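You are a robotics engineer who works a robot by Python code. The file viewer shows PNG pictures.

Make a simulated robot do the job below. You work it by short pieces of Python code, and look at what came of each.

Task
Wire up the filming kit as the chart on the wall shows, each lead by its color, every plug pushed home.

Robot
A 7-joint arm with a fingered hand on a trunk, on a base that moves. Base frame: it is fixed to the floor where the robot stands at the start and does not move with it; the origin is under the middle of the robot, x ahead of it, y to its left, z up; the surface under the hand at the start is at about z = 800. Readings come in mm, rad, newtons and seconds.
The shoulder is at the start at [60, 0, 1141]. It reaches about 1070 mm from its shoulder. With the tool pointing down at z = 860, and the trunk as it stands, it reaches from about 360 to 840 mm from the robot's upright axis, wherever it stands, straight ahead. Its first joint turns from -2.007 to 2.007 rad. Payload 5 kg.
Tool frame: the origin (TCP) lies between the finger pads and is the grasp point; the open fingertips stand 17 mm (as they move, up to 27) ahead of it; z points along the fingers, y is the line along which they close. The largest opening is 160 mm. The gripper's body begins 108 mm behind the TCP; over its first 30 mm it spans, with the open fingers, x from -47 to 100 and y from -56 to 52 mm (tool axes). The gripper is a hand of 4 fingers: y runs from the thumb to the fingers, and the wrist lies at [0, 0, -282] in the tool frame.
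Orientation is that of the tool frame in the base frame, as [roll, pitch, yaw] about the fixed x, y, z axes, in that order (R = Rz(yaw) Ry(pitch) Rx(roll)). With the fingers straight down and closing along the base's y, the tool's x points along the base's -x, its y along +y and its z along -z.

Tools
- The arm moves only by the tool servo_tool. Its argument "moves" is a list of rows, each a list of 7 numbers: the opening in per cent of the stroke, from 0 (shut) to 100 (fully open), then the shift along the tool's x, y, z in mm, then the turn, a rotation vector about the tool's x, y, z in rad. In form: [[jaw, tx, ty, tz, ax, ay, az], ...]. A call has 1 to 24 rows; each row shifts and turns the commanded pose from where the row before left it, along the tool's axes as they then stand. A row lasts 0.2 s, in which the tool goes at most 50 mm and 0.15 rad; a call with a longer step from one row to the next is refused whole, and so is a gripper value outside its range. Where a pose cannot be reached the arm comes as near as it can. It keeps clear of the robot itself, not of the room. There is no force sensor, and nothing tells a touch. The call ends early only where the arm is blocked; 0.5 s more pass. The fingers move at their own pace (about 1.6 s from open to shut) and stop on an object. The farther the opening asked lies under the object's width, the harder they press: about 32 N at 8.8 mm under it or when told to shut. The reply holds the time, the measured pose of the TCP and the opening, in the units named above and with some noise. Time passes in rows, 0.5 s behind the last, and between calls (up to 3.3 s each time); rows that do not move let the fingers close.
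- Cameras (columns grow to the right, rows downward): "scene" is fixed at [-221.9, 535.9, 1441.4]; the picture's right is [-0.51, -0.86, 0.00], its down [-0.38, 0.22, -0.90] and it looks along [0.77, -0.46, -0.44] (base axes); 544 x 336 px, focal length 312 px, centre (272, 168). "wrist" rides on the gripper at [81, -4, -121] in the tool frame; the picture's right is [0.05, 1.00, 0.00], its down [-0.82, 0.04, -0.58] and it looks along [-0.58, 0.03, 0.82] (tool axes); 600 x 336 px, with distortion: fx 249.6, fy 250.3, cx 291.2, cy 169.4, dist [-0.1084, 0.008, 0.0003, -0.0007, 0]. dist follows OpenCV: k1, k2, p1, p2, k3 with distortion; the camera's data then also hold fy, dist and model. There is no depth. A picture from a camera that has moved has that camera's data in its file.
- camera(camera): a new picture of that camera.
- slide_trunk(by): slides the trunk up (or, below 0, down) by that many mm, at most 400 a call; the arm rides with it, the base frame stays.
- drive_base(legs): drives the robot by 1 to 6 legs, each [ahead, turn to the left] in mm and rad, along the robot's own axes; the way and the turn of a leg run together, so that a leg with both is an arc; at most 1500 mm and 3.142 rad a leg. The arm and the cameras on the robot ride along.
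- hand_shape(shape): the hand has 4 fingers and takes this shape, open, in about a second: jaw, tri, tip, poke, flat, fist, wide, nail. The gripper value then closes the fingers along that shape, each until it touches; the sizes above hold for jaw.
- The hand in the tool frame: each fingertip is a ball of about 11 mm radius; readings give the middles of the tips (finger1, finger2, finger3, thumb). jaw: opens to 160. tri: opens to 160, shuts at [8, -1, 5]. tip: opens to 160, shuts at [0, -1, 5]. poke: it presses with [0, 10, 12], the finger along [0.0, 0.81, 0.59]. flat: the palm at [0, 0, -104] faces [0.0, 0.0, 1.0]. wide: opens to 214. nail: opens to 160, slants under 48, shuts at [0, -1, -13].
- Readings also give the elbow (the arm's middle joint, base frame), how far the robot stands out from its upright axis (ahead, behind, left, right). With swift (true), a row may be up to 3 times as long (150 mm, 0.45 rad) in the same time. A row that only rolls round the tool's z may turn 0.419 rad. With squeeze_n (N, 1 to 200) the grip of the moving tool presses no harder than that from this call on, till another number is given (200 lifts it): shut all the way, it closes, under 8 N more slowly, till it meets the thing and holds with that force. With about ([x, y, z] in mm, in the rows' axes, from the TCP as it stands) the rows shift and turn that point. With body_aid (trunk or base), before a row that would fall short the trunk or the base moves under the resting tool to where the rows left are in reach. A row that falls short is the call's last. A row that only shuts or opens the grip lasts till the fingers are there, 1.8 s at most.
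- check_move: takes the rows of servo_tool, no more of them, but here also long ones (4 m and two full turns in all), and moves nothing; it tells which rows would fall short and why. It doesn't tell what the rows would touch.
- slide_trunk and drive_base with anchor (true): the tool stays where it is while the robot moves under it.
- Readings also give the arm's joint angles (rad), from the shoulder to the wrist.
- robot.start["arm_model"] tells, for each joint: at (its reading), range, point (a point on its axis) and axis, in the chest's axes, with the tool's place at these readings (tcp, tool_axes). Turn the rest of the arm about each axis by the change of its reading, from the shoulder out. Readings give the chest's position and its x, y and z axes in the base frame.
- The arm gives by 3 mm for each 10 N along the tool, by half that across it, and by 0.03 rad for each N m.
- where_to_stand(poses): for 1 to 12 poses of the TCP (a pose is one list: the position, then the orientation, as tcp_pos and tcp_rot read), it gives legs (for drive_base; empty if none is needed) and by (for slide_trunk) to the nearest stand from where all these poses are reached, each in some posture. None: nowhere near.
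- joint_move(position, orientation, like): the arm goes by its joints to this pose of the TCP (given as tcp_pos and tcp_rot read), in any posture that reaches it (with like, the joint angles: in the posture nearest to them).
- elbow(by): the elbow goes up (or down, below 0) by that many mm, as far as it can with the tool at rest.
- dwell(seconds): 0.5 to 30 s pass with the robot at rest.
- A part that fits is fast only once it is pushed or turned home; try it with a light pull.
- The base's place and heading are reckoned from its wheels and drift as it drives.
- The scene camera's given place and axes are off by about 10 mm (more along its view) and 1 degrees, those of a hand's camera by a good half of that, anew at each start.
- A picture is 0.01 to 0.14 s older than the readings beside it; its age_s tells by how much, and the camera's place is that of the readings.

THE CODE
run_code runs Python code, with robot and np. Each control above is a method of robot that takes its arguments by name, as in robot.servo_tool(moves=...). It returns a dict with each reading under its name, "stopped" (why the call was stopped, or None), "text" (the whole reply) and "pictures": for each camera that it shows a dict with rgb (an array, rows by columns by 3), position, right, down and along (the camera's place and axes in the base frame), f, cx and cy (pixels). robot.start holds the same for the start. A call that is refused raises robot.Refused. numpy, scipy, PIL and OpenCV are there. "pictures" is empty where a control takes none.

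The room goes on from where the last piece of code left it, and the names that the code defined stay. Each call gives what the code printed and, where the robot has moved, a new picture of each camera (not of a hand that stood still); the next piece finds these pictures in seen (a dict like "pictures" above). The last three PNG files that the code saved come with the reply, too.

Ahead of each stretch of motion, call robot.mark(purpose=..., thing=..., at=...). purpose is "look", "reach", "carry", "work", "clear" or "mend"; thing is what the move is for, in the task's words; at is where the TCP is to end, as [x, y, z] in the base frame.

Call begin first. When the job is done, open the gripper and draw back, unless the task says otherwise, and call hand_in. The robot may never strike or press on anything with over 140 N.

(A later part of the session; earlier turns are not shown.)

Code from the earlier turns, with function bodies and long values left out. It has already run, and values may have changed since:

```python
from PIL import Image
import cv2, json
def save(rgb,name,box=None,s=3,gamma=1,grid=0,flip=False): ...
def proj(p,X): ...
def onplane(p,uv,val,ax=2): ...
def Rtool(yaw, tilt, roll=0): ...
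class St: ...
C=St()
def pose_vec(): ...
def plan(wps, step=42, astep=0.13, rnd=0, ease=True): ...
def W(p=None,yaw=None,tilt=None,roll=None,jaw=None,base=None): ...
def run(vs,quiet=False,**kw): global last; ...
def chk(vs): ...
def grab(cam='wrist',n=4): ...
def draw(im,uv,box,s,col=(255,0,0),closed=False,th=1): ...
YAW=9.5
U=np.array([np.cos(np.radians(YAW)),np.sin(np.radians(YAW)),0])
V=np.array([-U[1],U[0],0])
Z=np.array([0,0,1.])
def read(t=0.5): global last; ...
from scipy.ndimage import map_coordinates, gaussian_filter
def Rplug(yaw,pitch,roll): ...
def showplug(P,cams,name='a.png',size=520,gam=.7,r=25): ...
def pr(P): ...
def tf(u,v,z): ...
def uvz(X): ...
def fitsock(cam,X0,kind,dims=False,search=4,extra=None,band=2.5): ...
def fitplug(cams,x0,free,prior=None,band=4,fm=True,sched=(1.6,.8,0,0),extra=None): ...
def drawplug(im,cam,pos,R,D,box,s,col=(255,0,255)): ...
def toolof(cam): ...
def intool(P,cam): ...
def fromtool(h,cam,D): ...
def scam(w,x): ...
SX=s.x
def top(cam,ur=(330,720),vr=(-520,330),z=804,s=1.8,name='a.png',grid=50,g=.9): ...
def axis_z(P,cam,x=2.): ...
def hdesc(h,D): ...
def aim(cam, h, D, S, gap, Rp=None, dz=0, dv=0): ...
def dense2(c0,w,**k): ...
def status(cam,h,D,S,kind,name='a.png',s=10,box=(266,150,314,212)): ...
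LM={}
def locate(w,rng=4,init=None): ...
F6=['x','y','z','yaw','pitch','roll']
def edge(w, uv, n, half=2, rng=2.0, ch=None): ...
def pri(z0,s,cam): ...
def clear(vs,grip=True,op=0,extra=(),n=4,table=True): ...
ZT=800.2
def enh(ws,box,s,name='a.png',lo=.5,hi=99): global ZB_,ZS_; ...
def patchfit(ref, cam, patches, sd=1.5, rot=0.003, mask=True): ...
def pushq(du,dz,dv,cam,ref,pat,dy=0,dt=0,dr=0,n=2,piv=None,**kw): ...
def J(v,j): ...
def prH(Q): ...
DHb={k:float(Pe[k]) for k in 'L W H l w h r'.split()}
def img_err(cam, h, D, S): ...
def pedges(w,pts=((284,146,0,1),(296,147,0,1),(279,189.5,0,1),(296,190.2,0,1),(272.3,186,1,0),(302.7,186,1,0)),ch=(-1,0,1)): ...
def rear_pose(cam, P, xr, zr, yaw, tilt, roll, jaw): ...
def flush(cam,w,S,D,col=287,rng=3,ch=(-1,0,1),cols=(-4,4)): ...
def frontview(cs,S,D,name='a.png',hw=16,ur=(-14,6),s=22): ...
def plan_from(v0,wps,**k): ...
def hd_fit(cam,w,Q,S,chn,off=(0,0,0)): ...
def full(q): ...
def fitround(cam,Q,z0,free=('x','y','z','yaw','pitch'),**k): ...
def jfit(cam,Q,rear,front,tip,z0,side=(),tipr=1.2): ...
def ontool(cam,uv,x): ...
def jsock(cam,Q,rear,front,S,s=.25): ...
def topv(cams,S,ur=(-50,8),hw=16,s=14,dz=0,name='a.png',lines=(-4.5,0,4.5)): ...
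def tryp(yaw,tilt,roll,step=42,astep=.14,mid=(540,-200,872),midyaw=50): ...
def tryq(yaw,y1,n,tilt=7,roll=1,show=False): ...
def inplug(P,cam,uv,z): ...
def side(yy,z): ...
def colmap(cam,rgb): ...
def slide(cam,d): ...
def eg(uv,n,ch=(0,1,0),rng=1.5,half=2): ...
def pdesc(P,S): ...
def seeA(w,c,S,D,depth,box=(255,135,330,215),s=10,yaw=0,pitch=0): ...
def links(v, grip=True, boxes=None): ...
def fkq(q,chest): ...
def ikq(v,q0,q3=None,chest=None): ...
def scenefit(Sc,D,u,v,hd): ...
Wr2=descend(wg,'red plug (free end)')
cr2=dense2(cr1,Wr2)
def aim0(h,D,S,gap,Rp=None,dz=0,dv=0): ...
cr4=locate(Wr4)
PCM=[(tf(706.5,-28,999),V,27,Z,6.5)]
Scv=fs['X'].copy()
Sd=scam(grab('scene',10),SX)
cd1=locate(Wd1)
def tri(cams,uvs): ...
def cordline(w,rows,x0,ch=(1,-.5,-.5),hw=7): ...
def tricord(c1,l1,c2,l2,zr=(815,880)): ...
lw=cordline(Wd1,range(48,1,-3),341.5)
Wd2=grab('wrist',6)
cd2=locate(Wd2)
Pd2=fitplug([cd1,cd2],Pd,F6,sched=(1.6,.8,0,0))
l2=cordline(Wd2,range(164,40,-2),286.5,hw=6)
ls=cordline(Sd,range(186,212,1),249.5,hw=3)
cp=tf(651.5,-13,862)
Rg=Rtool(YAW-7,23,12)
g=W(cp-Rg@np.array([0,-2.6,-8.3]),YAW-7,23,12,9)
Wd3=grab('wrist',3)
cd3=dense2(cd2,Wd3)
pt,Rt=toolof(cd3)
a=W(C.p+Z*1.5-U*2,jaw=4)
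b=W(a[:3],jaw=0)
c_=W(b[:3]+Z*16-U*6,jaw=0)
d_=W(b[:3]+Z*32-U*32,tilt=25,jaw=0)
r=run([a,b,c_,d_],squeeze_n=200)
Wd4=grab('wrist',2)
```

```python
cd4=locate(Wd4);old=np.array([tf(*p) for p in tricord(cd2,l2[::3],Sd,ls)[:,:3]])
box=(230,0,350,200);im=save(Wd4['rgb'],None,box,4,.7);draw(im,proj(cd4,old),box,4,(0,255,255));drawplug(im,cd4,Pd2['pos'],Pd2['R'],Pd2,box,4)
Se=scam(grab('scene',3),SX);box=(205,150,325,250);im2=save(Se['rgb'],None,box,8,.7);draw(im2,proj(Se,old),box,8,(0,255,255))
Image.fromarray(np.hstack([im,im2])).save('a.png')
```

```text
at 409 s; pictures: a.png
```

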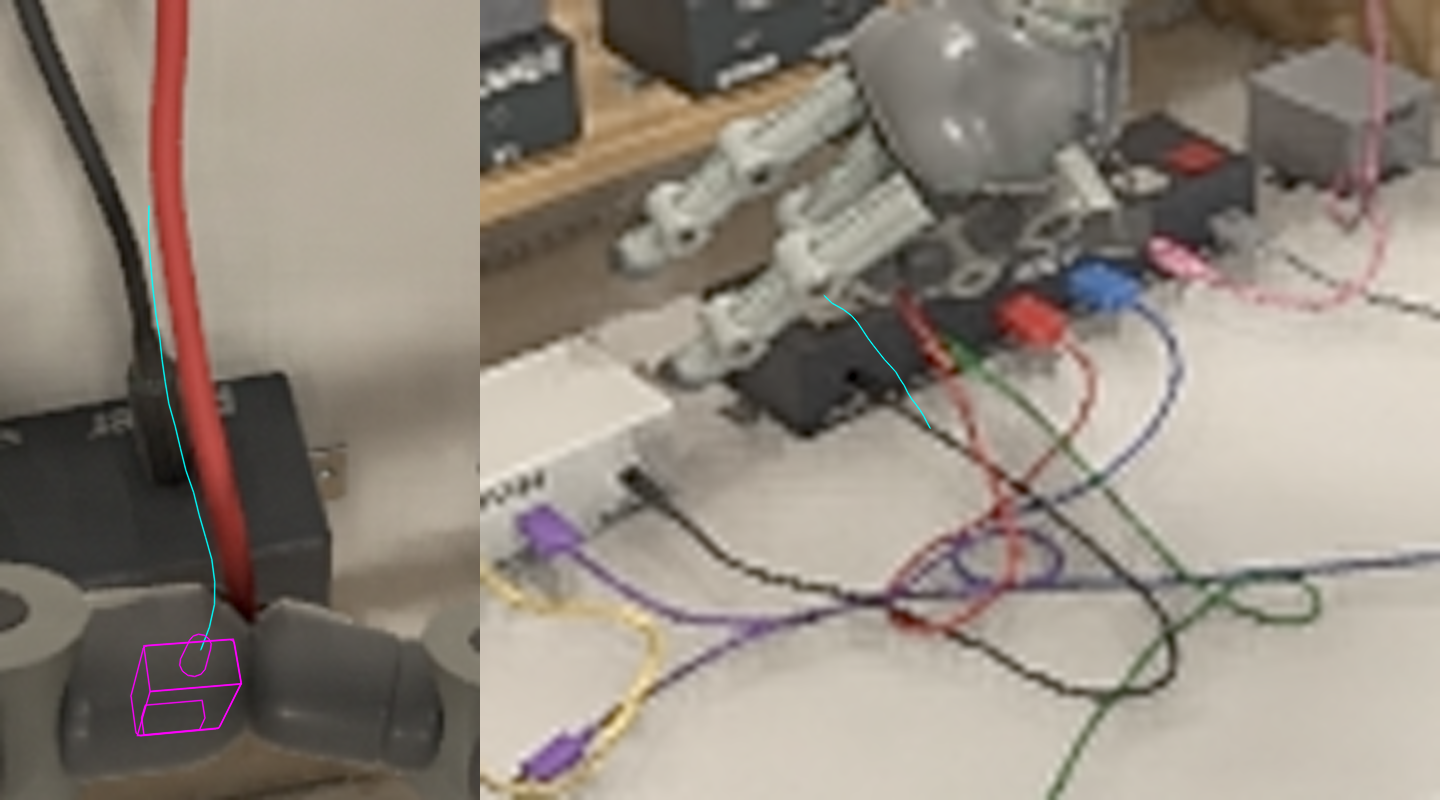

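```python
hd=-72;dirv=Rplug(YAW+hd,0,0)[:,0];sd_=tf(474,-108,807)
robot.mark(purpose='mend',thing='red plug (set down to grip anew)',at=list(sd_.round()))
wps=[W(tf(545,-45,885),YAW-38,24,11),W(sd_+dirv*18+Z*45,YAW+hd,23,11),W(sd_+dirv*6+Z*14,YAW+hd,23,11)]
vs=plan(wps,rnd=25)+[W(sd_+dirv*2+Z*5,base=wps[-1]),W(sd_,base=wps[-1])];clear(vs,grip=True,op=-6);assert 'every row' in chk(vs)['text']
r=run(vs);print(r['fingertips'])
Wd5=grab('wrist',2);Se=scam(grab('scene',3),SX);save(Se['rgb'],'a.png',(250,170,370,270),8,.7);
```

```text
clearance: [(-2.6, 'f1', 'box9', 'row', 12.0), (2.7, 'th', 'box9', 'row', 12.0), (5.1, 'thk1', 'box9', 'row', 12.0), (6.5, 'f2', 'box9', 'row', 12.0)]
every row is in reach
fingertips at the last pose, as now bent (base frame): [[568.0, 47.0, 818.0], [487.0, -22.0, 819.0], [590.0, -3.0, 842.0], [472.0, -29.0, 818.0]]
t 411.9 tcp [486.4, -27.9, 808.2] err [1.08 0.39 1.2 ] roterr(mrad) [  8. -10.  -8.] w 0.0 stop None
[[30.6, 97.2, 3.2], [0.2, 5.9, -11.7], [-30.0, 94.1, 4.0], [-0.5, -10.6, -13.8]]
at 412 s; pictures: scene, wrist, a.png
```

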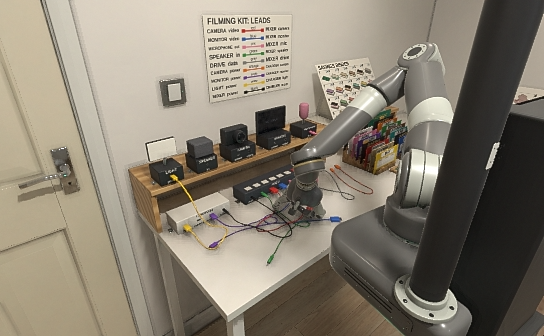

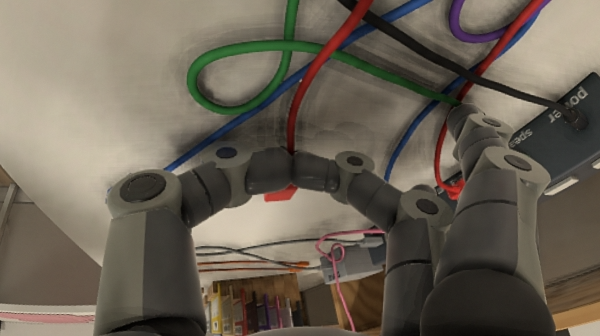

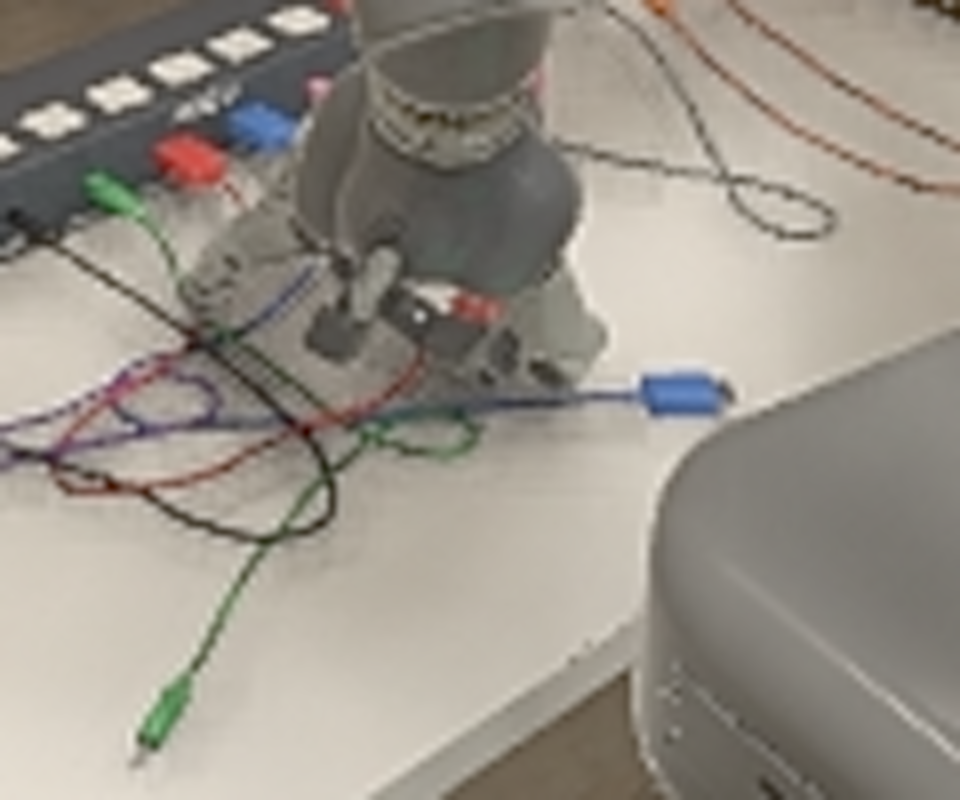

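```python
hv=W(sd_+dirv*20+Z*30,YAW+hd-6,4,1,15)
r=run([W(jaw=8),W(C.p+Z*8,jaw=15,tilt=20,roll=9)]+plan_from(W(C.p+Z*8,jaw=15,tilt=20,roll=9),[hv],ease=False));print(r['fingertips'])
Wr1=grab('wrist',5);cr1=locate(Wr1);print(cr1['n'],uvz(toolof(cr1)[0]))
def findplug(cam,D,ch,hd,near,thr=.5,rad=60):
    img=gaussian_filter(cam['rgb']@np.array(ch,float)/(cam['rgb'].sum(2)+20),2.5);c=proj(cam,near);yy,xx=np.mgrid[:336,:600];img[np.hypot(xx-c[0],yy-c[1])>rad]=0
    m=(img>img.max()*thr).astype(np.uint8);dt=cv2.distanceTransform(m,cv2.DIST_L2,5);ys,xs=np.where(dt>dt.max()*.8);X=onplane(cam,(xs.mean(),ys.mean()),ZT+D['H']*.7)
    best=None
    for dh in(-15,0,15):
        p=X+Rplug(YAW+hd+dh,0,0)[:,0]*D['L']/2
        P=fitplug([cam],dict(D,x=p[0],y=p[1],z=ZT+D['H']/2,yaw=YAW+hd+dh,pitch=0,roll=0),['x','y','yaw'],sched=(3,1.6,.8,0,0))
        if best is None or P['rms']<best['rms']: best=P
    print('front',uvz(best['pos']),'heading %.1f'%(best['yaw']-YAW),best['sd'],'rms %.2f'%best['rms']);return best
Pr=findplug(cr1,DHb,(1,-.5,-.5),hd-10,sd_+dirv*38);showplug(Pr,[cr1],'a.png',600,r=32)
```

```text
t 414.1 tcp [495.3, -43.7, 835.9] err [ 0.74  2.33 -1.1 ] roterr(mrad) [-3. -0.  2.] w 23.6 stop None
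[[30.3, 125.6, -15.1], [0.1, 22.4, -11.4], [-30.2, 118.0, -8.5], [0.1, -25.5, -13.8]]
0 [ 481.25 -125.55  836.33]
front [ 479.34 -163.94  805.75] heading -84.6 {'x': 0.08, 'y': 0.06, 'yaw': 0.23} rms 0.77
at 414 s; pictures: scene, wrist, a.png
```

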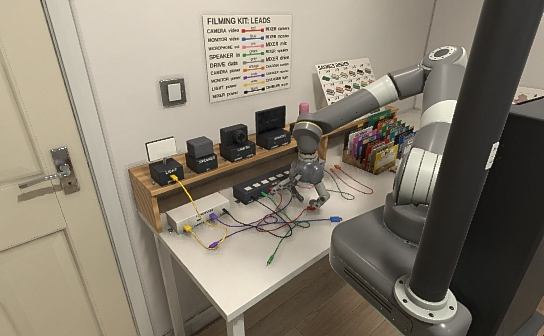

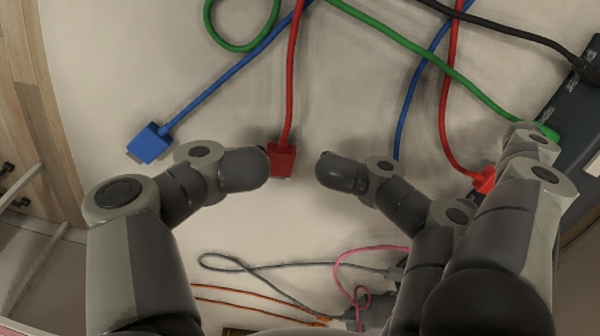

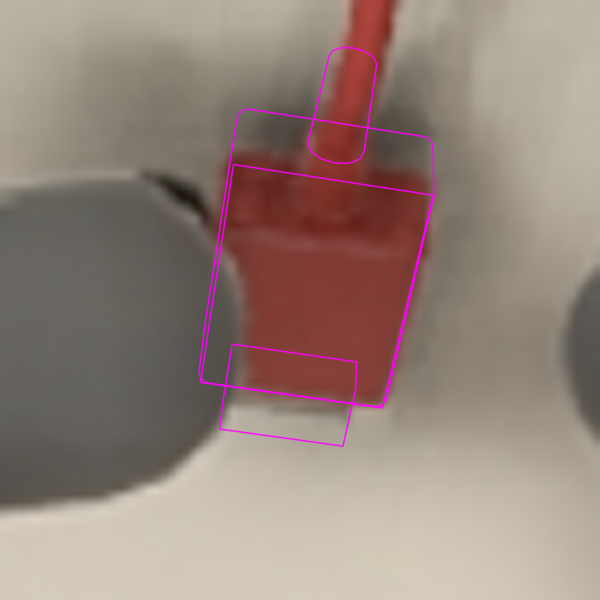

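```python
def ontable(q,s=.3):
    pos,R=pr(q);P_=np.array([[x,y,-q['H']/2] for x in(0,-q['L']) for y in(-q['W']/2,q['W']/2)]+[[q['l'],y,-q['h']/2] for y in(-q['w']/2,q['w']/2)]);return [((pos+P_@R.T)[:,2].min()-ZT)/s,q['roll']/4]
res_=[]
for pit in(-10,-20):
    P_=fitplug([cr1],dict(Pr,pitch=pit),F6,prior=ontable,sched=(1.6,.8,0,0));pdesc(P_,np.zeros(3));print(P_['rms'],P_['sd']);res_.append(P_)
Pr=min(res_,key=lambda p:p['rms']);Se=scam(grab('scene',5),SX);showplug(Pr,[cr1,Se],'a.png',600,r=36)
top(Se,ur=(330,730),vr=(-260,290),s=2.2,name='t.png');
```

```text
front [ 479.05 -162.85  804.97] tip [ 479.96 -170.85  802.25] rear [ 476.03 -136.01  814.07] yaw -83.6 pitch -18.6 roll -0.0
0.5720707600101936 {'x': 0.15, 'y': 0.23, 'z': 0.27, 'yaw': 0.31, 'pitch': 0.32, 'roll': 0.6}
front [ 479.05 -162.85  804.95] tip [ 479.96 -170.84  802.2 ] rear [ 476.03 -136.05  814.17] yaw -83.6 pitch -18.9 roll -0.0
0.5711186093616714 {'x': 0.15, 'y': 0.23, 'z': 0.28, 'yaw': 0.31, 'pitch': 0.33, 'roll': 0.61}
at 414 s; pictures: a.png, t.png
```

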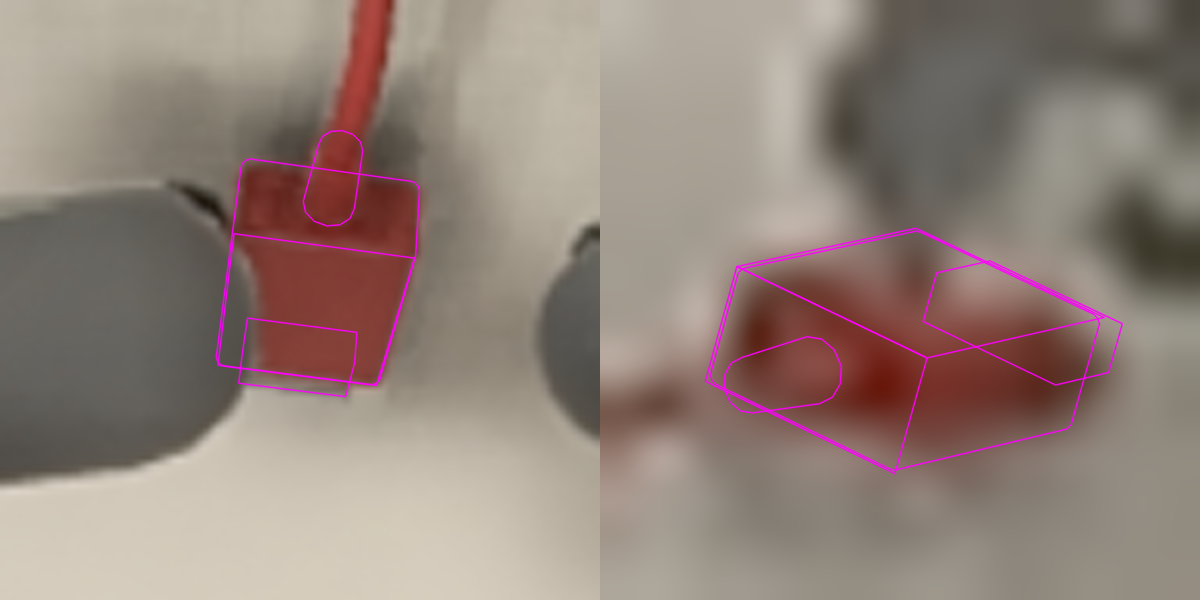

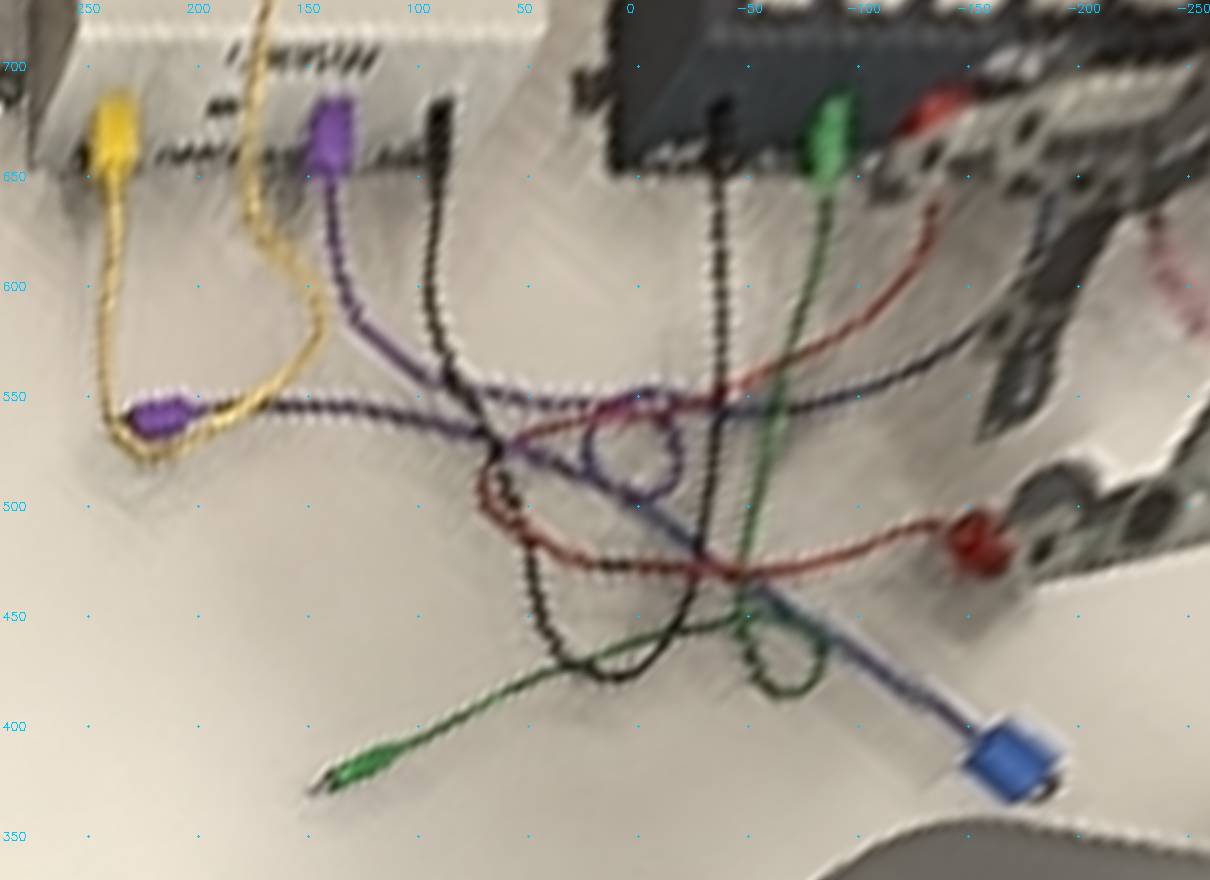

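```python
def grasp3(P,cam,back,tilt,roll,jaw,az,dyaw=0,yc=-1.7):
    g=P['pos']-(P['L']-back)*P['R'][:,0];yaw=P['yaw']+dyaw;yaw+=360*round((C.yaw-yaw)/360);R=Rtool(yaw,tilt,roll)
    off=toolof(cam)[0]-cam['cmd'][:3];return W(g-R@[0,yc,az]-off*.6,yaw,tilt,roll,jaw)
for rp,bk in((-15,6),(-18,6),(-12,6),(-15,5)):
    Rr=np.diag([-1.,1,-1])@Rplug(0,rp,3);h_=(np.array([0,-1.7,3.5])+Rr[:,0]*(28.5-bk),Rr)
    print(rp,bk,[(dep,ps,links(aim0(h_,DHb,Scv,-dep,Rplug(YAW+ps,0,1)))[:1]) for dep,ps in((4,0),(4,3),(8.5,1))])
wg=grasp3(Pr,cr1,6,-2.5,-.5,15,2.6);print(uvz(wg[:3]),wg[3]-YAW);assert 'every row' in chk([wg])['text']
robot.mark(purpose='reach',thing='red plug (free end)',at=list(wg[:3].round()))
r=run([W(wg[:3]+Z*12,base=wg),W(wg[:3]+Z*3,base=wg),wg]);print(r['fingertips'])
Wr2=grab('wrist',4);cr2=dense2(cr1,Wr2);print(cr2['q'],cr2['dev'],uvz(toolof(cr2)[0]))
P_=fitplug([cr1,cr2],Pr,F6,prior=lambda q:ontable(q,1.),sched=(1.6,.8,0,0));pdesc(P_,np.zeros(3));h_=intool(P_,cr2);hdesc(h_,DHb);print('rear',h_[0]-h_[1][:,0]*28.5,axis_z(P_,cr2,0));showplug(P_,[cr1,cr2],'a.png',600,r=32)
```

```text
-15 6 [(4, 0, [(-0.6, 'f3k1', 4)]), (4, 3, [(1.8, 'f3', 4)]), (8.5, 1, [(-1.6, 'f3k1', 4)])]
-18 6 [(4, 0, [(0.5, 'f3', 4)]), (4, 3, [(2.9, 'f3', 4)]), (8.5, 1, [(-0.6, 'f3', 4)])]
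-12 6 [(4, 0, [(-1.9, 'f3k1', 4)]), (4, 3, [(0.2, 'f3k1', 4)]), (8.5, 1, [(-2.5, 'f3k1', 4)])]
-15 5 [(4, 0, [(-0.1, 'f3k1', 4)]), (4, 3, [(2.5, 'f3', 4)]), (8.5, 1, [(-1.4, 'f3k1', 4)])]
[ 477.75 -142.49  815.21] -83.56269615725034
every row is in reach
fingertips at the last pose, as now bent (base frame): [[607.0, 1.0, 831.0], [517.0, -56.0, 826.0], [617.0, -58.0, 822.0], [471.0, -69.0, 829.0]]
Traceback (most recent call last):
  File "code390", line 9, in <module>
    r=run([W(wg[:3]+Z*12,base=wg),W(wg[:3]+Z*3,base=wg),wg]);print(r['fingertips'])
  File "code5", line 47, in run
    ch=vs[i:i+24]; r=robot.servo_tool(moves=mkrows(ch),**kw); setC(ch[-1]); last=r
                     ~~~~~~~~~~~~~~~~^^^^^^^^^^^^^^^^^^^^^^^
Refused: row 1 steps farther than a row can; nothing moved
at 414 s; pictures: scene, wrist
```

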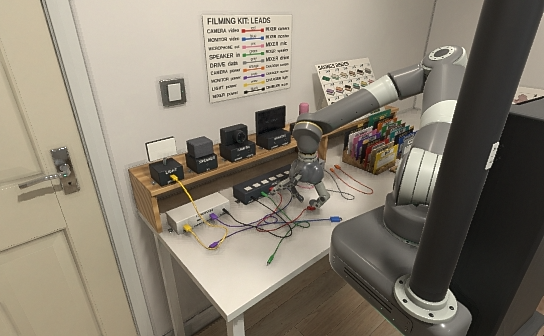

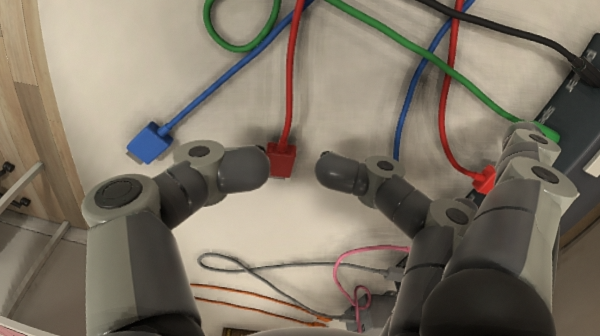

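```python
wg=grasp3(Pr,cr1,6,-1.8,-.5,15,2.6)
r=run(plan([W(wg[:3]+Z*11,base=wg)],step=22,astep=.09,ease=False)+[W(wg[:3]+Z*3,base=wg),wg]);print(r['fingertips'])
Wr2=grab('wrist',4);cr2=dense2(cr1,Wr2);print(cr2['q'],cr2['dev'],uvz(toolof(cr2)[0]))
P_=fitplug([cr1,cr2],Pr,F6,prior=lambda q:ontable(q,1.),sched=(1.6,.8,0,0));pdesc(P_,np.zeros(3));h_=intool(P_,cr2);hdesc(h_,DHb);print('rear',h_[0]-h_[1][:,0]*28.5,axis_z(P_,cr2,0));showplug(P_,[cr1,cr2],'a.png',600,r=32)
```

```text
t 415.3 tcp [494.1, -60.2, 815.0] err [-0.6   1.46 -0.21] roterr(mrad) [ 2. -6.  5.] w 23.6 stop None
[[30.3, 125.6, -15.1], [0.1, 22.4, -11.4], [-30.1, 125.1, -15.3], [0.1, -25.5, -13.8]]
0.9410687685012817 [-1.06 -0.49  1.05] [ 477.87 -141.53  815.69]
front [ 479.98 -165.53  801.53] tip [ 480.97 -173.57  798.98] rear [ 476.62 -138.55  810.08] yaw -82.9 pitch -17.5 roll -0.0
front [-24.51  -0.65  13.41] tip [-32.69  -0.58  15.71] rel yaw 0.5 pitch -15.7 roll 0.1
rear [ 2.93 -0.88  5.71] 6.530009349261206
at 415 s; pictures: scene, wrist, a.png
```

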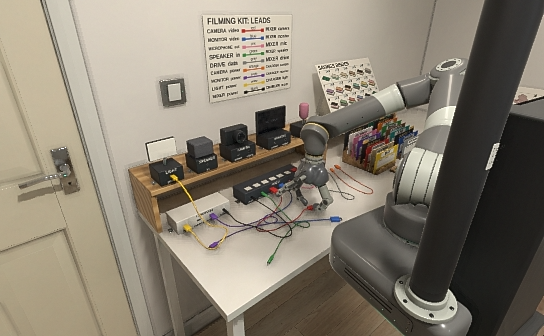

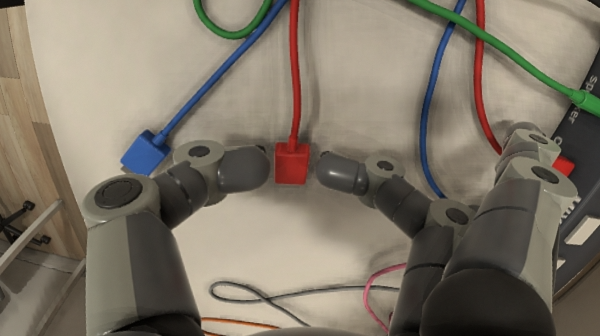

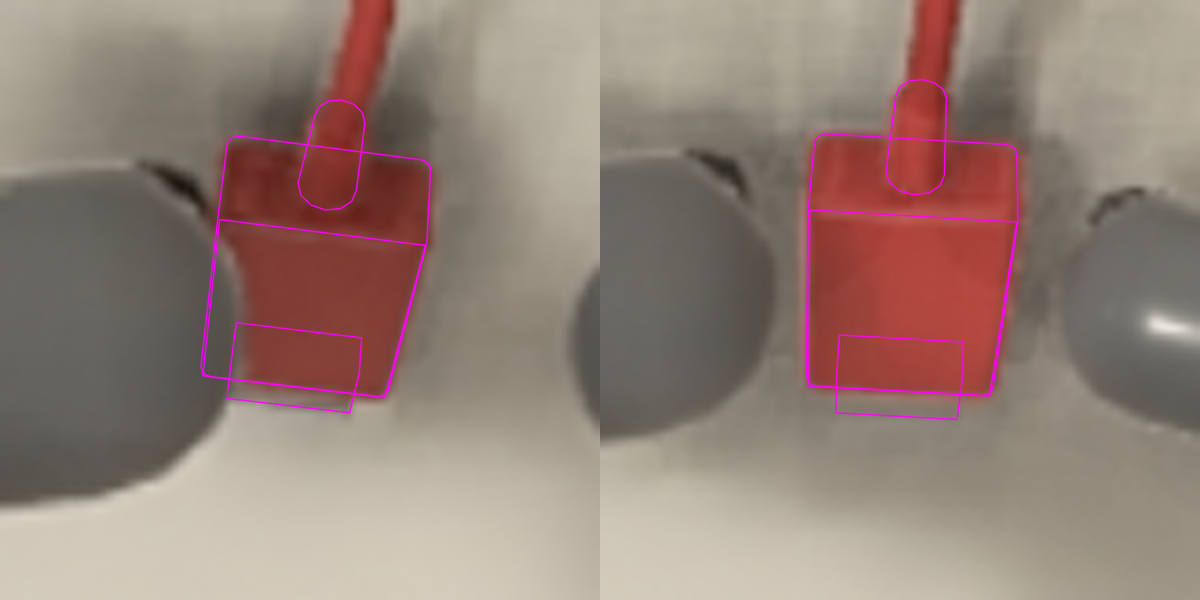

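```python
Wr2=grab('wrist',5);cr2=dense2(cr1,Wr2)
for s_ in(.3,3):
    P_=fitplug([cr2],Pr,F6,prior=lambda q:ontable(q,s_),sched=(1.6,.8,0,0));pdesc(P_,np.zeros(3));h_=intool(P_,cr2);hdesc(h_,DHb);print('rear',h_[0]-h_[1][:,0]*28.5,axis_z(P_,cr2,0),P_['rms'])
    if s_<1: Pr2=P_
showplug(Pr2,[cr2],'a.png',700,r=32);print(uvz(toolof(cr2)[0]),uvz(np.array(last['tcp_pos'])),uvz(C.p))
```

```text
front [ 479.75 -163.94  803.53] tip [ 480.73 -171.92  800.77] rear [ 476.43 -137.19  812.78] yaw -82.9 pitch -18.9 roll 0.0
front [-22.84  -0.69  11.45] tip [-30.96  -0.63  13.96] rel yaw 0.5 pitch -17.2 roll 0.2
rear [ 4.39 -0.91  3.05] 4.401409288537914 0.7696355312727912
front [ 480.09 -165.78  801.03] tip [ 481.12 -173.82  798.47] rear [ 476.66 -138.81  809.58] yaw -82.7 pitch -17.5 roll 0.3
front [-24.79  -0.55  13.9 ] tip [-32.97  -0.46  16.2 ] rel yaw 0.6 pitch -15.7 roll 0.4
rear [ 2.65 -0.86  6.19] 6.933535638950775 0.7192750224517331
[ 477.87 -141.53  815.68] [ 477.39 -140.92  815.  ] [ 477.74 -142.46  815.21]
at 415 s; pictures: a.png
```

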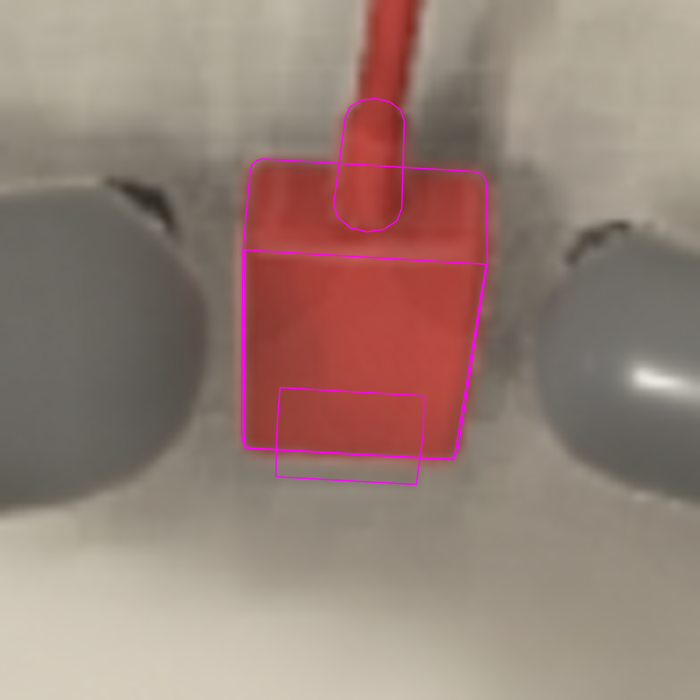

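```python
Rt_=Rtool(*pose_vec()[3:6])
a=W(C.p+Rt_@np.array([-1.0,.6,1.2]),jaw=13);b=W(a[:3],jaw=0)
r=run([a,b,b],squeeze_n=18);print(r['gripper_width'],r['fingertips'])
Wr3=grab('wrist',4);cr3=dense2(cr2,Wr3);print(cr3['q'],cr3['dev'],uvz(toolof(cr3)[0]))
for s_ in(.15,3):
    P_=fitplug([cr3],Pr2,F6,prior=lambda q:ontable(q,s_),sched=(1.6,.8,0,0));pdesc(P_,np.zeros(3));h_=intool(P_,cr3);hdesc(h_,DHb);print('rear',h_[0]-h_[1][:,0]*28.5,axis_z(P_,cr3,0),P_['rms'])
    if s_<1: Pr3=P_
showplug(Pr3,[cr3],'a.png',700,r=32)
```

```text
t 417.0 tcp [497.3, -62.1, 814.4] err [1.77 0.32 0.42] roterr(mrad) [  2. -13.   6.] w 9.2 stop None
9.2 [[30.3, 113.0, -4.8], [-0.5, 15.3, -10.5], [-30.4, 116.2, -6.9], [0.5, -20.4, -13.3]]
0.5960255265235901 [1.55 0.03 1.14] [ 480.11 -142.39  815.59]
front [ 482.32 -163.93  805.5 ] tip [ 483.6  -171.98  803.08] rear [ 478.05 -136.95  813.62] yaw -81.0 pitch -16.5 roll 0.9
front [-21.94  -0.36   9.45] tip [-30.15  -0.04  11.63] rel yaw 2.2 pitch -14.9 roll 0.7
rear [ 5.59 -1.42  2.14] 3.623107584859892 0.7754527940321008
front [ 483.75 -169.03  799.  ] tip [ 485.17 -177.26  797.44] rear [ 478.97 -141.42  804.23] yaw -80.2 pitch -10.6 roll 2.8
front [-27.36   0.44  15.79] tip [-35.74   0.89  17.1 ] rel yaw 3.0 pitch -8.9 roll 2.5
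rear [ 0.76 -1.06 11.39] 11.504333822727098 0.7422392997958096
at 417 s; pictures: scene, wrist, a.png
```

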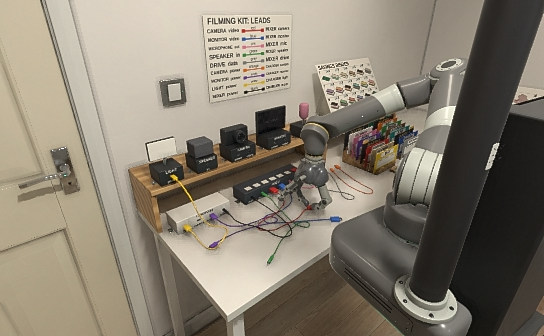

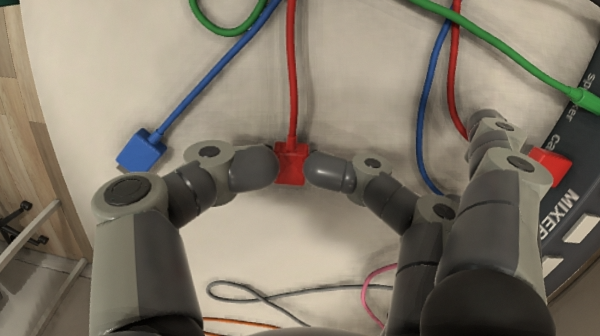

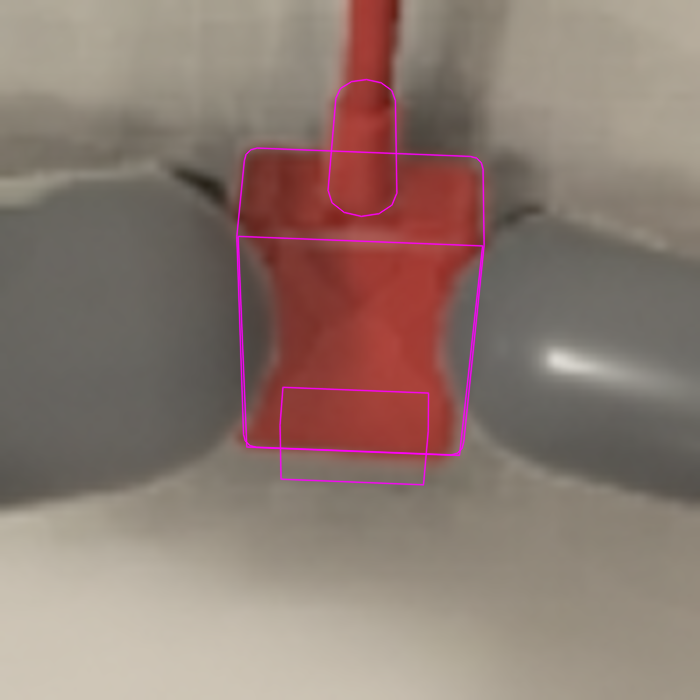

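```python
hR=intool(Pr3,cr3)
pre=aim0(hR,DHb,Scv,16,Rplug(YAW+1.5,0,.5),dz=3);print(uvz(pre[:3]),pre[3:6]-[YAW,0,0])
robot.mark(purpose='carry',thing='red plug to CAMERA video',at=list(pre[:3].round()))
m0=W(C.p+Z*30+V*6,yaw=C.yaw+4);m1=W(tf(520,-90,910),YAW-45,7,0);m2=W(tf(600,-58,988),YAW-8,14,0)
vs=[W(C.p+Z*8)]+plan_from(W(C.p+Z*8),[m0,m1,m2,pre],rnd=40,step=38);print(len(vs));clear(vs,grip=True,op=2,table=False);assert 'every row' in chk(vs)['text']
r=run(vs+[pre]);print(r['joint angles'],r['gripper_width'],r['fingertips'])
Wr4=grab('wrist',4);cr4o=cr4;cr4=locate(Wr4);print(cr4['n'],cr4['sd'],uvz(toolof(cr4)[0]),uvz(C.p))
fs=fitsock(cr4,LM['camvid']['X'],'H',search=2);print(fs['x'],fs['r2'])
status(cr4,hR,DHb,fs['X'],'H',box=(262,138,322,212));
```

```text
[658.37 -54.01 989.79] [-0.63 14.86  0.38]
14
clearance: [(11.6, 'f3', 'box4', 'row', 13.0), (14.8, 'f3k1', 'box4', 'row', 13.0), (23.7, 'f3', 'box3', 'row', 13.0)]
every row is in reach
fingertips at the last pose, as now bent (base frame): [[613.0, 158.0, 985.0], [653.0, 71.0, 1001.0], [669.0, 172.0, 1003.0], [658.0, 35.0, 1002.0]]
t 420.5 tcp [657.5, 56.8, 991.6] err [-0.76  1.41  1.81] roterr(mrad) [ 1. -1. -3.] w 8.7 stop None
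[0.857, 1.018, 1.433, 1.817, -1.606, 1.332, -1.18] 8.7 [[30.0, 94.4, 4.4], [-0.5, 15.3, -10.5], [-30.1, 94.1, 4.0], [-0.2, -20.0, -12.2]]
10 [0.55 0.33 0.48] [657.62 -52.8  991.3 ] [658.37 -54.01 989.79]
[-0.12  0.38] 0.5742806329536072
tip - socket (u,v,z) [-16.75   0.69   4.07] yaw 1.4 pitch -0.0 roll 0.4
at 421 s; pictures: scene, wrist, a.png
```

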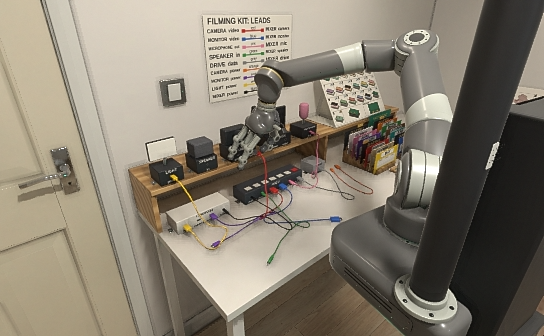

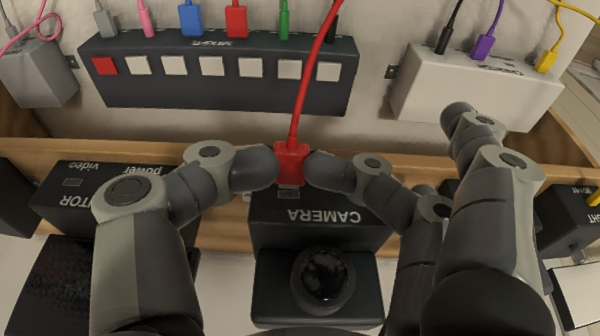

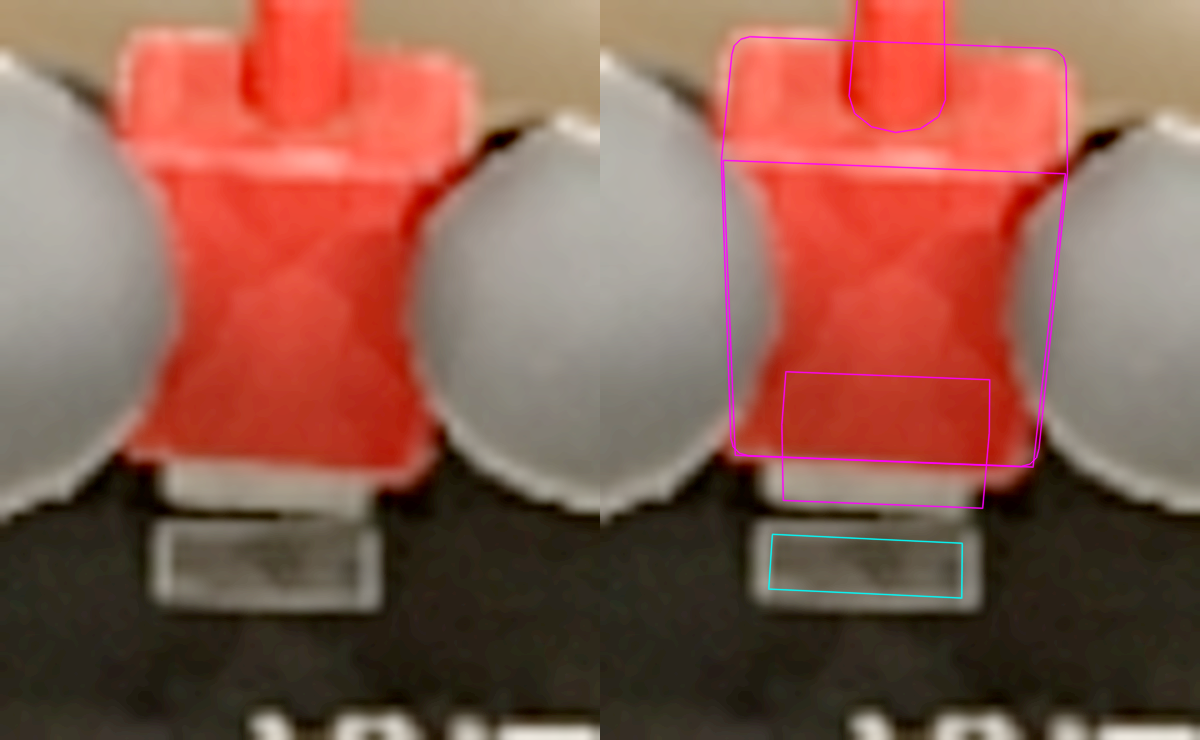

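```python
Pr4=fitplug([cr4],fromtool(hR,cr4,DHb),F6,prior=lambda q:pri(3.3,.1,cr4)(q),sched=(1.6,.8,0,0));hR4=intool(Pr4,cr4);hdesc(hR4,DHb);print(axis_z(Pr4,cr4),Pr4['sd'],Pr4['rms'])
tp=[edge(Wr4,(x,188.6),(0,1),2,1.5) for x in(282,294)];nl=edge(Wr4,(278,186),(1,0),1,2);nr=edge(Wr4,(298.5,187),(1,0),1,2);print(tp,nl,nr)
print([np.round(proj(cr4,Pr4['pos']+Pr4['R']@np.array([8.5,y,DHb['h']/2])),2) for y in(-DHb['w']/2,DHb['w']/2)],DHb)
fs=fitsock(cr4,LM['camvid']['X'],'H',search=0,extra=lambda c,G:G[:,1]>189);print(fs['x'],fs['r2'])
status(cr4,hR4,DHb,fs['X'],'H',box=(262,138,322,212));
```

```text
front [-22.28  -1.38   9.65] tip [-30.5   -1.36  11.82] rel yaw 0.1 pitch -14.8 roll 1.7
3.2506586540229154 {'x': 0.11, 'y': 0.09, 'z': 0.11, 'yaw': 0.21, 'pitch': 0.21, 'roll': 0.46} 0.6991684372312729
[array([282.  , 188.25]), array([294.  , 188.45])] [278.25 186.  ] [298.5 187. ]
[array([277.84, 187.21]), array([297.7 , 188.85])] {'L': 28.5, 'W': 20.2, 'H': 11.1, 'l': 8.5, 'w': 13.743473570931563, 'h': 4.5, 'r': 1.2}
[-0.09  0.21] 0.8284388758525356
tip - socket (u,v,z) [-16.38  -0.66   4.14] yaw -0.6 pitch 0.1 roll 2.0
at 421 s; pictures: a.png
```

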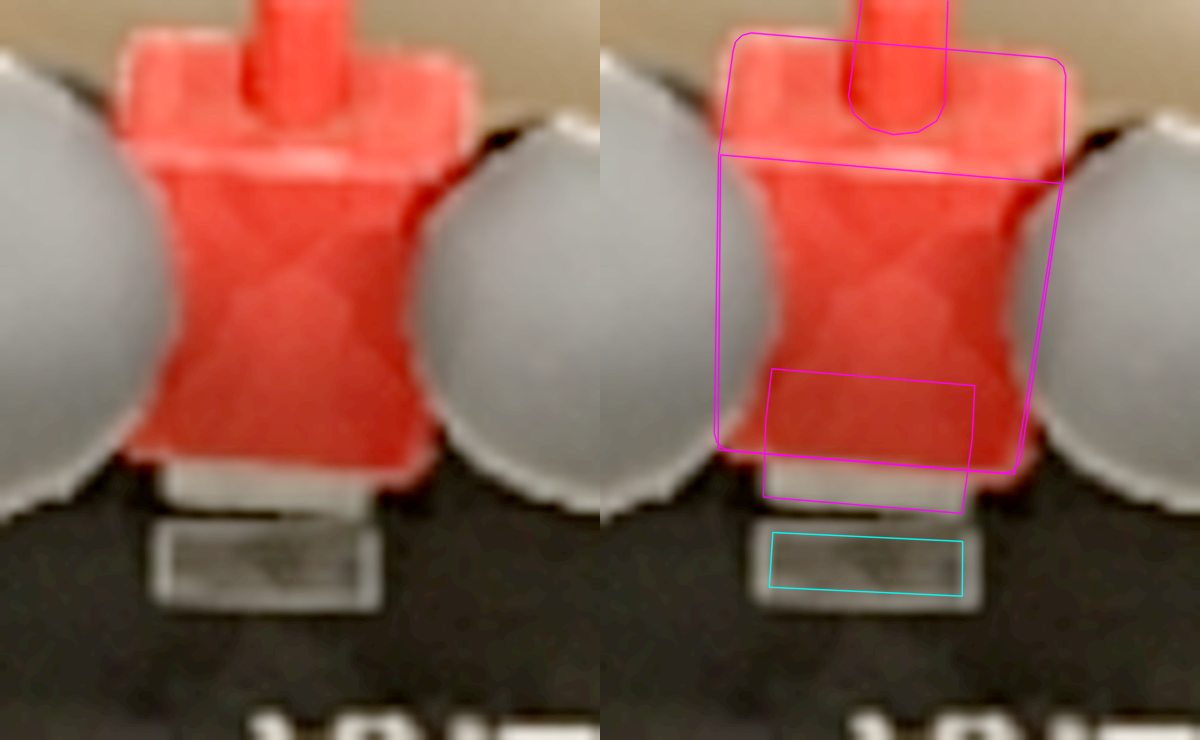

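```python
hR5=(hR4[0]+[0,.2,-.1],np.diag([-1.,1,-1])@Rplug(.3,-14.8,1.2));Scv=fs['X'].copy()
robot.mark(purpose='work',thing='red plug into CAMERA video',at=list(tf(683,-53,987).round()))
v=aim(cr4,hR5,DHb,Scv,3.5,Rplug(YAW+1,0,0),dz=1.0);print(uvz(v[:3]),v[3:6]-[YAW,0,0])
r=run([v]);print(r['fingertips'])
Wr5=grab('wrist',3);cr5=patchfit(cr4,dense2(cr4,Wr5),PCM,mask=False,rot=.001,sd=.8);print(cr5['ncc'],cr5['dev'],uvz(toolof(cr5)[0]-C.p))
status(cr5,hR5,DHb,Scv,'H',box=(262,138,322,212));
```

```text
[671.25 -54.38 986.55] [ 0.82 14.82 -1.07]
t 421.5 tcp [669.6, 58.6, 987.5] err [-1.42  1.44  0.95] roterr(mrad) [-3.  1.  1.] w 8.7 stop None
[[30.0, 94.4, 4.4], [-0.5, 15.3, -10.5], [-30.1, 94.1, 4.0], [-0.2, -20.0, -12.2]]
[0.96] [-0.04  0.04  0.05] [-0.52  0.89  1.8 ]
tip - socket (u,v,z) [-3.28 -0.28  1.22] yaw 1.2 pitch -0.1 roll -0.1
at 422 s; pictures: scene, wrist, a.png
```

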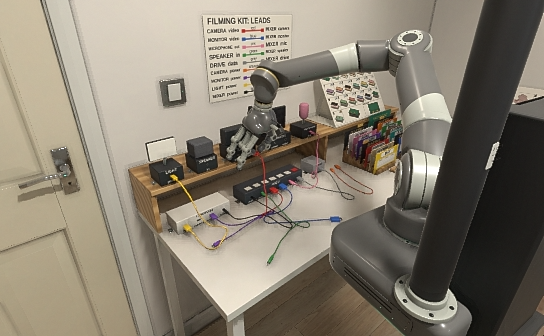

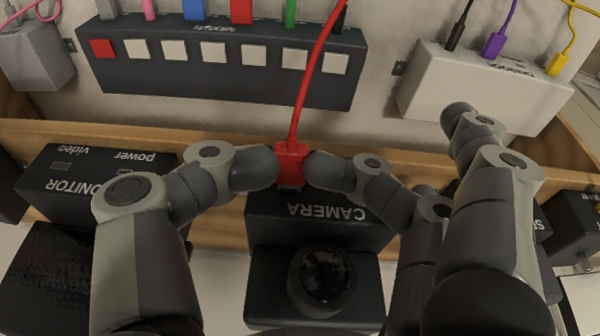

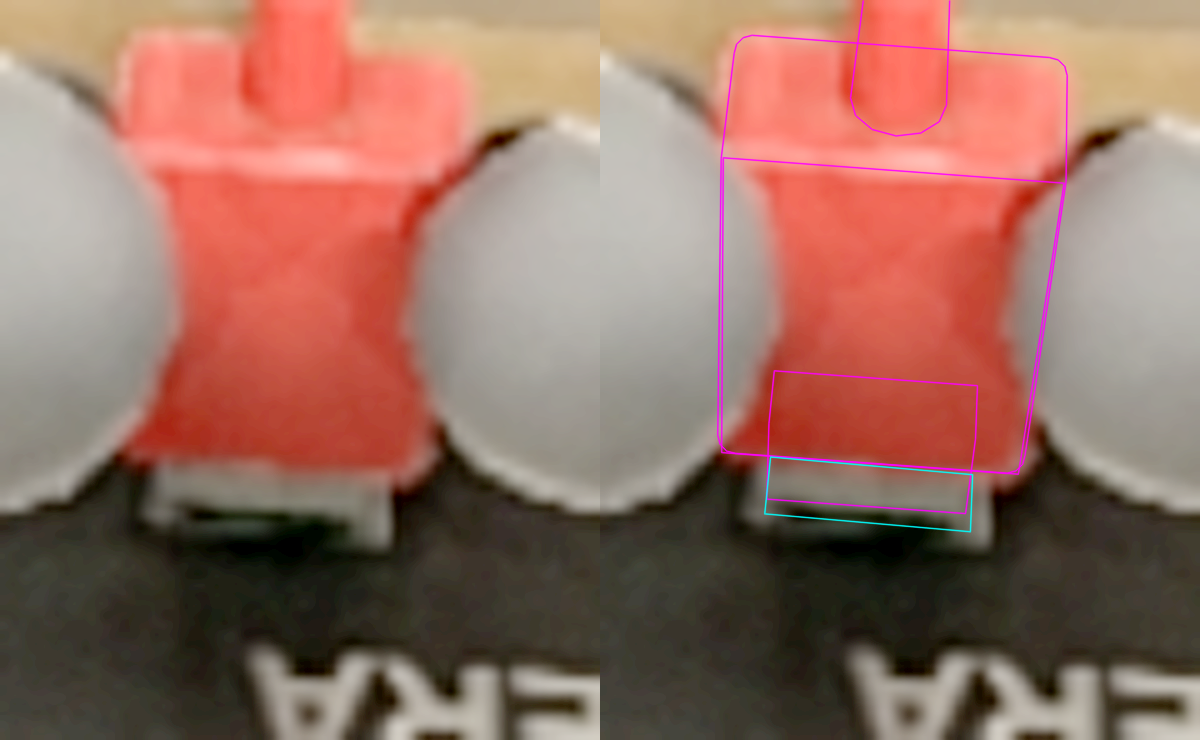

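```python
TIP=hR5[0]+hR5[1][:,0]*8.5
Wr6,cr6=pushq(6.3,-1.35,.3,cr5,cr4,PCM,n=2)
status(cr6,hR5,DHb,Scv,'H',box=(262,138,322,212));
```

```text
q 0.47 dev [-2.62 -0.03 -0.27] drot [ 0.1   1.38 -0.19] w 8.8 [[30.0, 94.4, 4.4], [-0.5, 15.3, -10.5], [-30.1, 94.1, 4.0], [-0.2, -20.0, -12.2]]
patch [0.93] [-0.06  0.02  0.1 ]
pivot moved [ 3.62  0.29 -1.56] f3 (array([703. ,  41.4, 988.5]), np.float64(-7.4)) off [-3.2   0.89  1.63] rep [-2.8  0.6  1.1]
tip - socket (u,v,z) [ 0.34  0.02 -0.34] yaw 1.2 pitch -0.2 roll -0.1
at 423 s; pictures: scene, wrist, a.png
```

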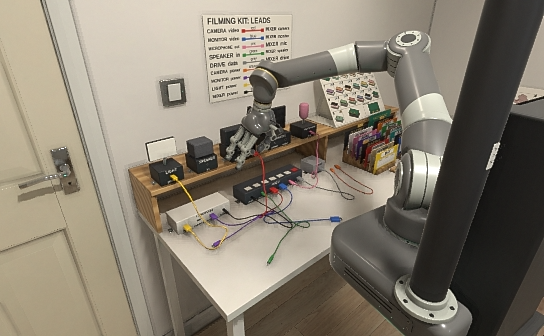

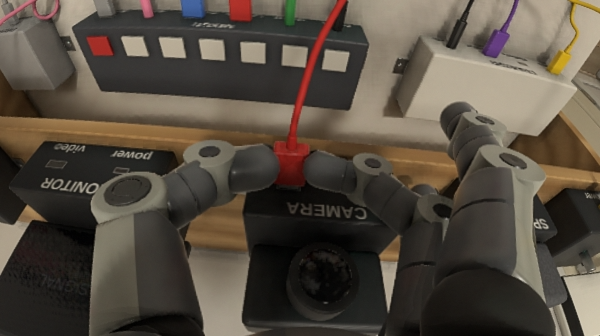

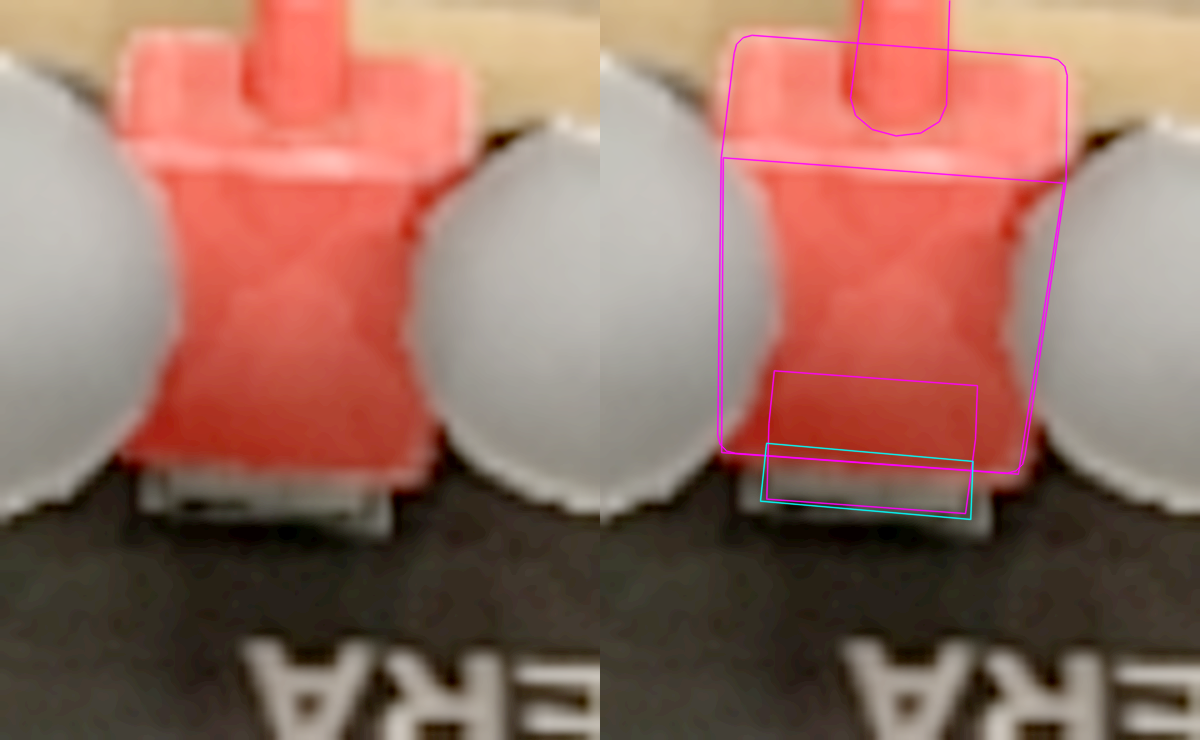

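```python
def prof(w,x0,x1,y0,y1,slope=.08):
    g=w['rgb']@[.15,.5,.35];ys=np.arange(y0,y1,.5);xs=np.arange(x0,x1+1);return ys,np.array([map_coordinates(g,[y+slope*(xs-xs.mean()),xs],order=3).mean() for y in ys])
Wr6b=grab('wrist',5)
for w in(Wr4,Wr5,Wr6,Wr6b):
    ys,p=prof(w,281,295,183,194);print(np.round(p).astype(int))
print(ys)
enh([Wr5,Wr6b],(270,178,308,198),20)
```

```text
[30 35 43 51 56 58 58 58 57 56 49 35 24 24 32 37 36 33 31 30 30 30]
[21 23 26 29 31 33 34 35 36 35 30 20 11  8  9 10  9  7  5  5  5  6]
[17 18 20 22 24 25 25 25 24 22 17 13 11  9  6  4  4  4  5  6  6  7]
[17 17 19 21 23 24 25 25 24 22 17 13 11  9  6  4  4  4  5  6  6  7]
[183.  183.5 184.  184.5 185.  185.5 186.  186.5 187.  187.5 188.  188.5 189.  189.5 190.  190.5 191.  191.5 192.  192.5 193.  193.5]
at 423 s; pictures: a.png
```

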